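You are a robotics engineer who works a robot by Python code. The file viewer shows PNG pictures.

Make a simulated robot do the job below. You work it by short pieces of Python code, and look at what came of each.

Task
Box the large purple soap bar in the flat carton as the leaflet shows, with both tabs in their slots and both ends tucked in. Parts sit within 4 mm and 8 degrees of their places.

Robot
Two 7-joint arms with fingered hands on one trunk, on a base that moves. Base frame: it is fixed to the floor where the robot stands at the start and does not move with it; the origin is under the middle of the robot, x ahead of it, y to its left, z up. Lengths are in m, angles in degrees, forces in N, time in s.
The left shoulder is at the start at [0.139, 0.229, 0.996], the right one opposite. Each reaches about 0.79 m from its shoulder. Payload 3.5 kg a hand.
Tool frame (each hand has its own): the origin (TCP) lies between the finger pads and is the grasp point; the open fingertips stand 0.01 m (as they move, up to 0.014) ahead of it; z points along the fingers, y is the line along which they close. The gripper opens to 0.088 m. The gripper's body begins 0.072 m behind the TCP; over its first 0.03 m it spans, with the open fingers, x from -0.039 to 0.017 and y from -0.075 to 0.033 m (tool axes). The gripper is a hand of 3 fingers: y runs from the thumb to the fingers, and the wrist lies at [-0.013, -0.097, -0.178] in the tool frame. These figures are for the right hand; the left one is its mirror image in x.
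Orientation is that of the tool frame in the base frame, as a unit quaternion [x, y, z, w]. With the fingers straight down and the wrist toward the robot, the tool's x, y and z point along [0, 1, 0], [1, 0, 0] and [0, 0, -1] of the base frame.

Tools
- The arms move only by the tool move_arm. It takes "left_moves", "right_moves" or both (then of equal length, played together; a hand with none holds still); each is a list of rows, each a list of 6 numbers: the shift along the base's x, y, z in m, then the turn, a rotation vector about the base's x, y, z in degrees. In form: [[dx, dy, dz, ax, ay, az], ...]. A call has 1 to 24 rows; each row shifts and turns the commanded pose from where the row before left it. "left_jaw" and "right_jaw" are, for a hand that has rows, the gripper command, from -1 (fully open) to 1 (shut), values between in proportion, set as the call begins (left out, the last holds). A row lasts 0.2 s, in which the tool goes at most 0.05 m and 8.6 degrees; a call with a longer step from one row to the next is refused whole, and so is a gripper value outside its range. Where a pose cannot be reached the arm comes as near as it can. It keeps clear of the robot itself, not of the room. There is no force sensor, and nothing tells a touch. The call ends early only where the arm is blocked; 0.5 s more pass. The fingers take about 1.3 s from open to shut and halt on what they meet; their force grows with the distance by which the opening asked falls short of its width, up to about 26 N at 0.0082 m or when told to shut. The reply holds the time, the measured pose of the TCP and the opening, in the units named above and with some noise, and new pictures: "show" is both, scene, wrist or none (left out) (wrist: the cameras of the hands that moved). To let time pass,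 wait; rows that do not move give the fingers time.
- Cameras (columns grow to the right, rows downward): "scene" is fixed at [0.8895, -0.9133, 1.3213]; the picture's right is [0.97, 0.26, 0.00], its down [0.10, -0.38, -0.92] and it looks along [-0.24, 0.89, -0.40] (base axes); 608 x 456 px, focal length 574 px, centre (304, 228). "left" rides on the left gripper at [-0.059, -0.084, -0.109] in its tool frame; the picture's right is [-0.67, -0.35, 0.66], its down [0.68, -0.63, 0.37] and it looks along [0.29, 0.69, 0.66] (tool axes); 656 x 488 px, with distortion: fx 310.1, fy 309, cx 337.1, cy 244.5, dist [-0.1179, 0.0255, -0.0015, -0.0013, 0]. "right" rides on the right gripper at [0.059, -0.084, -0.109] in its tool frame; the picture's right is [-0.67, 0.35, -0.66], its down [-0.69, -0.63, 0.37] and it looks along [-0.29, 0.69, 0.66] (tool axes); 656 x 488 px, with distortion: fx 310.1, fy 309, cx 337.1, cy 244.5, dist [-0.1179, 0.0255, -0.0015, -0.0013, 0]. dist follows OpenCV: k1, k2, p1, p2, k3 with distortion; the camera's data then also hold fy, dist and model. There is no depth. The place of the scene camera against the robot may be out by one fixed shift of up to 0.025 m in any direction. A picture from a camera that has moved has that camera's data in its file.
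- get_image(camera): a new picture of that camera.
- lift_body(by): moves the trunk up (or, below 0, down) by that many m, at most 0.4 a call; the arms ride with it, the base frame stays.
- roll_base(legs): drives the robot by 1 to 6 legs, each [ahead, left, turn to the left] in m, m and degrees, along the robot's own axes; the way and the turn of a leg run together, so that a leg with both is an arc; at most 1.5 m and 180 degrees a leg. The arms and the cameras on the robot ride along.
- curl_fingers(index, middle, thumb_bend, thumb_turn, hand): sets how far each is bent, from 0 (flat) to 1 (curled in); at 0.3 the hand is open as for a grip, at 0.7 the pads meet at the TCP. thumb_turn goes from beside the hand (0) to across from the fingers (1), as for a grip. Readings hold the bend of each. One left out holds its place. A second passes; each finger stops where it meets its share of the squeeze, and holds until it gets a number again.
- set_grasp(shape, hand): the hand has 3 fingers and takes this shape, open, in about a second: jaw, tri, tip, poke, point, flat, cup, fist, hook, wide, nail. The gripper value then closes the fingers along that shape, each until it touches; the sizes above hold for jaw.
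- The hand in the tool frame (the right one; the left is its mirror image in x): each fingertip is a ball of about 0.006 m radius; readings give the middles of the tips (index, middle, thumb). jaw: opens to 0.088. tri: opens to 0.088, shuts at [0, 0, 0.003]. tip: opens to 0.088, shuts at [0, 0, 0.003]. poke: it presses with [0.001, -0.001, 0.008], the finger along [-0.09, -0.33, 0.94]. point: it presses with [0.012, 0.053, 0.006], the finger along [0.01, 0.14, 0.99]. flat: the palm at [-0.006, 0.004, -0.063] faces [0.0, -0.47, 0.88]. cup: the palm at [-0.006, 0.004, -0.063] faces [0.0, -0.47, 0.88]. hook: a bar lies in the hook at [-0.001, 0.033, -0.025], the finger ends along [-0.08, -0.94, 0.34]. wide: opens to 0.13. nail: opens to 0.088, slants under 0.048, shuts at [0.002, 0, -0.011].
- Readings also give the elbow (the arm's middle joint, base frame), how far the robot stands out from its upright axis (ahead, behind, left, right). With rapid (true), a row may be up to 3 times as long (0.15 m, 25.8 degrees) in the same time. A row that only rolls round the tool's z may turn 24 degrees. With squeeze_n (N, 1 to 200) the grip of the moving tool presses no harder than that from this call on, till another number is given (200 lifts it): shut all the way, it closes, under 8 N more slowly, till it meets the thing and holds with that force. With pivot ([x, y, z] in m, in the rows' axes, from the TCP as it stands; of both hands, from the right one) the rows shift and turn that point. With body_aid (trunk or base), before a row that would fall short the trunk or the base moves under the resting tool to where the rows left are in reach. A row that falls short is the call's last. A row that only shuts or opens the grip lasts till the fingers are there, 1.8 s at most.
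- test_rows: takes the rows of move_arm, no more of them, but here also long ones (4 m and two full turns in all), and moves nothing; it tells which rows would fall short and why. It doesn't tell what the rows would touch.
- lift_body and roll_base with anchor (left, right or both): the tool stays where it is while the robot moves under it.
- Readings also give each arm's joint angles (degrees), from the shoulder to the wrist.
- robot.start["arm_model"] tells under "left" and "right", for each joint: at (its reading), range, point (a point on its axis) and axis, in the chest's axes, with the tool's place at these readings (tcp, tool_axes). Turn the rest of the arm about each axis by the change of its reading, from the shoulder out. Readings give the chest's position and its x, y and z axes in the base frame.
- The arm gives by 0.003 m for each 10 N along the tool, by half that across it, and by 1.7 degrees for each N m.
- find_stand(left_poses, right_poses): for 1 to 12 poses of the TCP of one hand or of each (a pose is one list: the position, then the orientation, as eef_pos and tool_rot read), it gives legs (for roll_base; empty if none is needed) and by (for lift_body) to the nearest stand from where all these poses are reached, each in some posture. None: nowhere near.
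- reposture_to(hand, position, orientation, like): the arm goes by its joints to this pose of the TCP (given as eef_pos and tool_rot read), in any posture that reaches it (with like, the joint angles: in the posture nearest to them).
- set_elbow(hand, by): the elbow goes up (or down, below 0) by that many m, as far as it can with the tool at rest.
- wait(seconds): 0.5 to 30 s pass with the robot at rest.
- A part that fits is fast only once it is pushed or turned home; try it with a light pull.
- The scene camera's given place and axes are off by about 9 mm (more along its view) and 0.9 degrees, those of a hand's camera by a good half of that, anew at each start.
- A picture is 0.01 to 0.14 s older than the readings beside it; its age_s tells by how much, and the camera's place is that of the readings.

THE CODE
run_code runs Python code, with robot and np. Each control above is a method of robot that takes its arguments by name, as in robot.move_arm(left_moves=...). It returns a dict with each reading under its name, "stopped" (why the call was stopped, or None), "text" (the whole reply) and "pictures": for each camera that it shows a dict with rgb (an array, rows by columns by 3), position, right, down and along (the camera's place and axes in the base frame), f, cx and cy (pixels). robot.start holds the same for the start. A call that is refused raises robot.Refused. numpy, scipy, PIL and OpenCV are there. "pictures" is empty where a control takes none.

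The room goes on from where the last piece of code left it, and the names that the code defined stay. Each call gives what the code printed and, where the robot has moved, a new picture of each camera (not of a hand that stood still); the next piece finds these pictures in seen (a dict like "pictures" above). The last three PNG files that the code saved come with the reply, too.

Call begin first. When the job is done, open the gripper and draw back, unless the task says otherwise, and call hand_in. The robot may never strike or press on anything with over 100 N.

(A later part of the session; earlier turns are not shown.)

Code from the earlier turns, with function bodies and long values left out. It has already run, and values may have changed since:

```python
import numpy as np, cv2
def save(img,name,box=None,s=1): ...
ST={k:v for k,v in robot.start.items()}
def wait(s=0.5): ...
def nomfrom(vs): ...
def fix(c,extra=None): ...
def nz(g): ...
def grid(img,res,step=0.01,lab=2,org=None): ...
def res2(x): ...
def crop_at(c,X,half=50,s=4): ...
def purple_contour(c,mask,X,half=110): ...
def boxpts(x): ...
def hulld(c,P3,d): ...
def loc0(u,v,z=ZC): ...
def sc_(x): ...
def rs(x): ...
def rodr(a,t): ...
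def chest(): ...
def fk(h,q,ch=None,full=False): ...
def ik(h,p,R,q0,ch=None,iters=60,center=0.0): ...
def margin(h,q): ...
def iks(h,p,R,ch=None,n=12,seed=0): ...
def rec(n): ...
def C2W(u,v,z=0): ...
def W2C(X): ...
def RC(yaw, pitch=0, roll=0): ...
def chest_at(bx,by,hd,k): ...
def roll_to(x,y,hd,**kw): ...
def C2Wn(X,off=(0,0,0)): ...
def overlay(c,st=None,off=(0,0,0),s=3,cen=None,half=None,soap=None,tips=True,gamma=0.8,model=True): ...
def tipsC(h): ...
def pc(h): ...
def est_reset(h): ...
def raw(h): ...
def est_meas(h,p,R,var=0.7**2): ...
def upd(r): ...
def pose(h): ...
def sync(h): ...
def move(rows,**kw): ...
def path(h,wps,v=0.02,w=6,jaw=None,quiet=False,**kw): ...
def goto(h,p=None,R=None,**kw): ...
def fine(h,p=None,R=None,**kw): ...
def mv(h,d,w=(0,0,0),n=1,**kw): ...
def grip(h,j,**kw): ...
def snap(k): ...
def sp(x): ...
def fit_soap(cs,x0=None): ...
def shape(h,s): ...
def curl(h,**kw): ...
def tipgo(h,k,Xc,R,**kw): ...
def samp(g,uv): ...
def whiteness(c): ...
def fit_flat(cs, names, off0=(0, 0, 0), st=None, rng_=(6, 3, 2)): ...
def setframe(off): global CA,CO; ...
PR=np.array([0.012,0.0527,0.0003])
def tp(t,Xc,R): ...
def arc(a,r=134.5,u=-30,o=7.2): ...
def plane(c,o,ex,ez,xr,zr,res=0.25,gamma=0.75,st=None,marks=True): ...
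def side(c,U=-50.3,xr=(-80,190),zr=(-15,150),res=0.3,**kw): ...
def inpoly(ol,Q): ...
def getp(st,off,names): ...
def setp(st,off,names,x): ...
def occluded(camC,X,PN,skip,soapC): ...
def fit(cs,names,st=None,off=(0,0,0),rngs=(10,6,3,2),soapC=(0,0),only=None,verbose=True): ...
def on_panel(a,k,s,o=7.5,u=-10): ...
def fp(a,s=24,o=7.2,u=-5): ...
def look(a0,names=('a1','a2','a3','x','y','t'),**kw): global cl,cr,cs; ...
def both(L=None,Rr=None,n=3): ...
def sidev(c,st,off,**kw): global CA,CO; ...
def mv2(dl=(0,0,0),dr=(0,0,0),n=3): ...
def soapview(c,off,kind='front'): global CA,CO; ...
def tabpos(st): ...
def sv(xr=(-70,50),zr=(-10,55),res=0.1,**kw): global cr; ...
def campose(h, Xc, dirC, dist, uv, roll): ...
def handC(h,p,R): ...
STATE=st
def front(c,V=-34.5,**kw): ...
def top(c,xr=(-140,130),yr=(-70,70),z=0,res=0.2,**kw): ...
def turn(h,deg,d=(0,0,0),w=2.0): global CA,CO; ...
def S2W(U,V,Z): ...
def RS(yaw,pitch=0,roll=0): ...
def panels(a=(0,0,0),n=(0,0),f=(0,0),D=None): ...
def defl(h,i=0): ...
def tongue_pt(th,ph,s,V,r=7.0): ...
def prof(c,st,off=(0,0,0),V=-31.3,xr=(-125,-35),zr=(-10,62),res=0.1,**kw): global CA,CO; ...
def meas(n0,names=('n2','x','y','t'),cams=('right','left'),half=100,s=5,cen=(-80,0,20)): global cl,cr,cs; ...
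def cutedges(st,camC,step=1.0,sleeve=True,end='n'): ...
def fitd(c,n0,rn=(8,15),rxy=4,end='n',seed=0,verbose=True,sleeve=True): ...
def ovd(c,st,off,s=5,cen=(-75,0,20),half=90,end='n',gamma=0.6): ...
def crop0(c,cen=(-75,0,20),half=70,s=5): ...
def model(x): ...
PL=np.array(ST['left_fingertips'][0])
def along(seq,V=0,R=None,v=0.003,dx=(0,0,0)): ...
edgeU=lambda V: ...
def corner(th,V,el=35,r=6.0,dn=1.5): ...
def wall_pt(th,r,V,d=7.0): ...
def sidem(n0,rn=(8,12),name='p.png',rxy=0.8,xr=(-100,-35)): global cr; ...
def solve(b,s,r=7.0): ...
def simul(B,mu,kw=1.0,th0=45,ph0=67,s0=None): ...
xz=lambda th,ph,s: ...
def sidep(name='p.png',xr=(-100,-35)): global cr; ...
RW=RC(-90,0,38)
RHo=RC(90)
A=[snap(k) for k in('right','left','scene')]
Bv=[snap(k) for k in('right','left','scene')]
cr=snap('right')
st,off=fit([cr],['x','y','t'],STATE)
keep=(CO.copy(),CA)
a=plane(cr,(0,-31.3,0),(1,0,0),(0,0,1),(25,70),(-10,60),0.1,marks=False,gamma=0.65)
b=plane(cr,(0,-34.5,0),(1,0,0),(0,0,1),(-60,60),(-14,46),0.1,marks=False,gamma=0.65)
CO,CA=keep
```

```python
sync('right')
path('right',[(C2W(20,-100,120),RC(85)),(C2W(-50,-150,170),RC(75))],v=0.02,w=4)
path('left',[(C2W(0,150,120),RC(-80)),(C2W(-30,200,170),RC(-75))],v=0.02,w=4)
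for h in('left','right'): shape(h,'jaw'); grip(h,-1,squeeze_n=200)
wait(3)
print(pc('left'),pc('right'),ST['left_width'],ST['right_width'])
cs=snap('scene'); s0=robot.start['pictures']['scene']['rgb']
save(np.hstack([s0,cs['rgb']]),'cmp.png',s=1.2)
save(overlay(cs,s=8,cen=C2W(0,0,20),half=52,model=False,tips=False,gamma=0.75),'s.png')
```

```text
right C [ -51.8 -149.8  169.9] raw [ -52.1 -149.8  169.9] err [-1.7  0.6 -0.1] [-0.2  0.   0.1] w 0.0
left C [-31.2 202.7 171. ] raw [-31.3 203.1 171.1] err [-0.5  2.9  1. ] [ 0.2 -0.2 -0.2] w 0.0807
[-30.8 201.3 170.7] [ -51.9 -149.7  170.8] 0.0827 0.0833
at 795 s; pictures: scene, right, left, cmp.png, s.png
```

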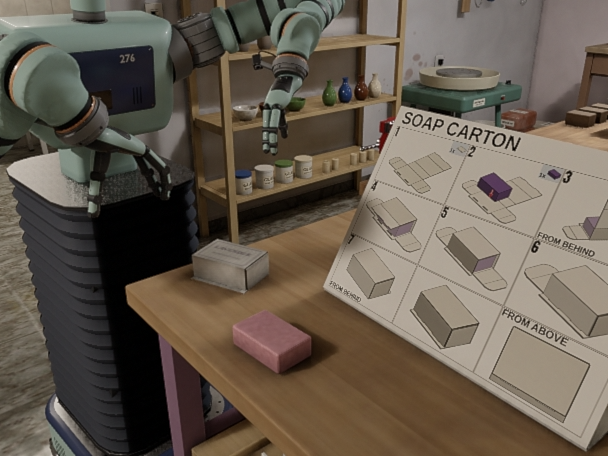

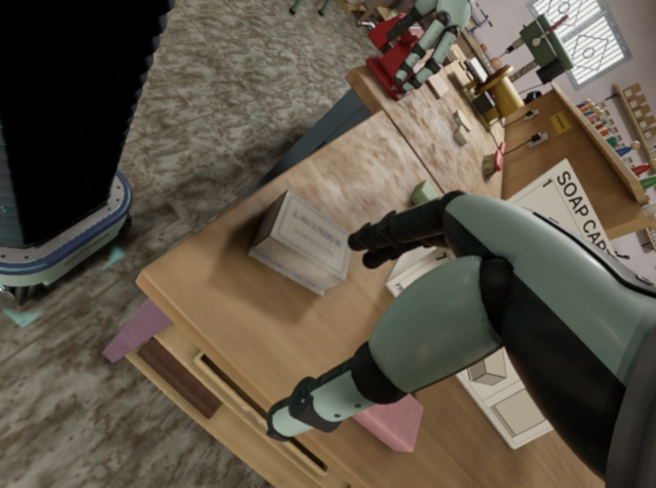

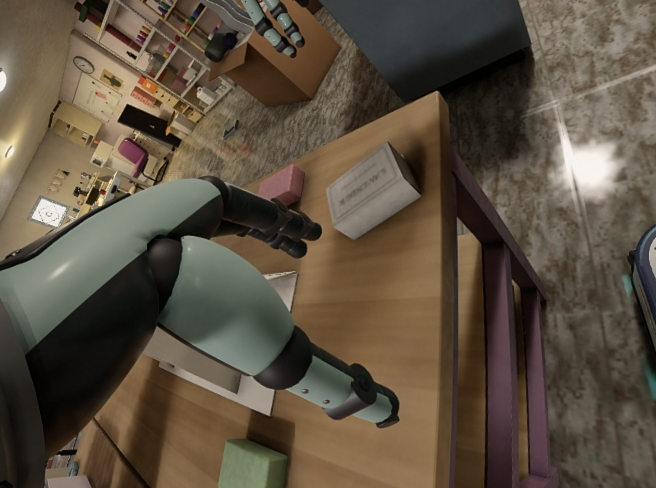

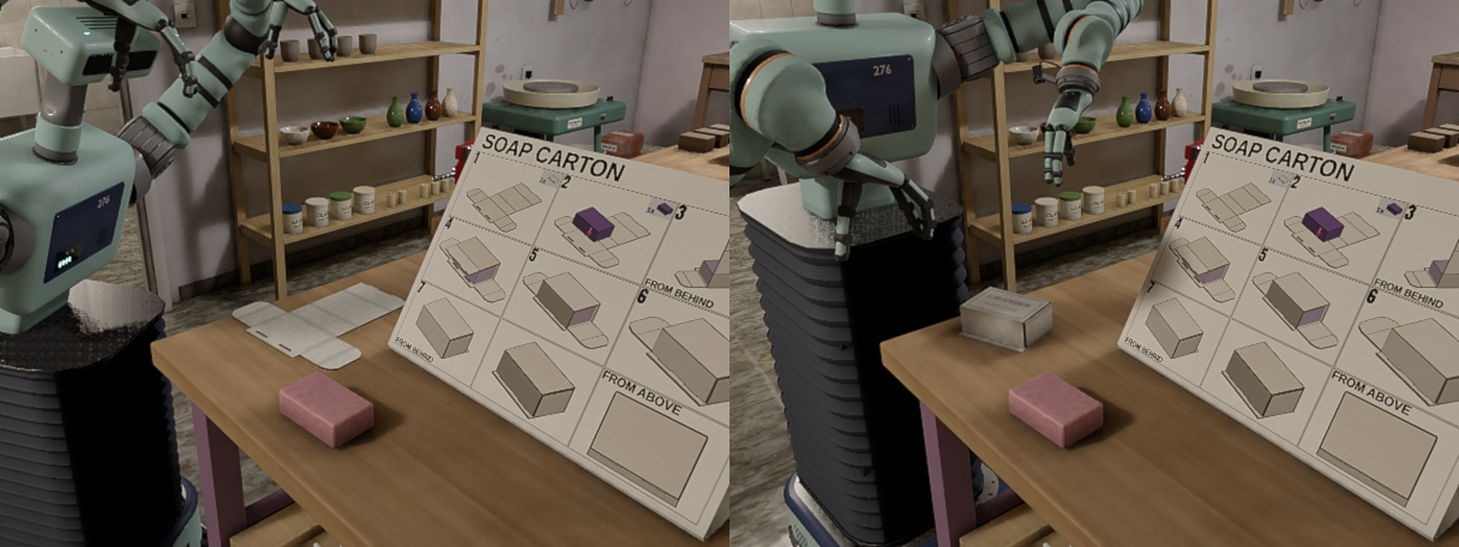

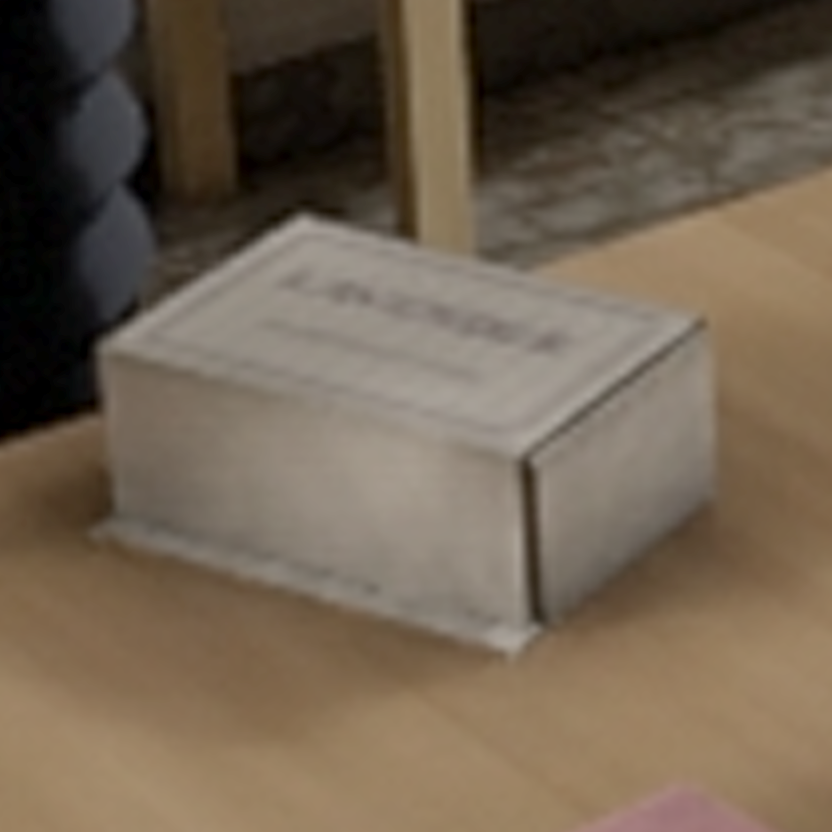

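Request:
hand_in()

```text
Handed in.
```

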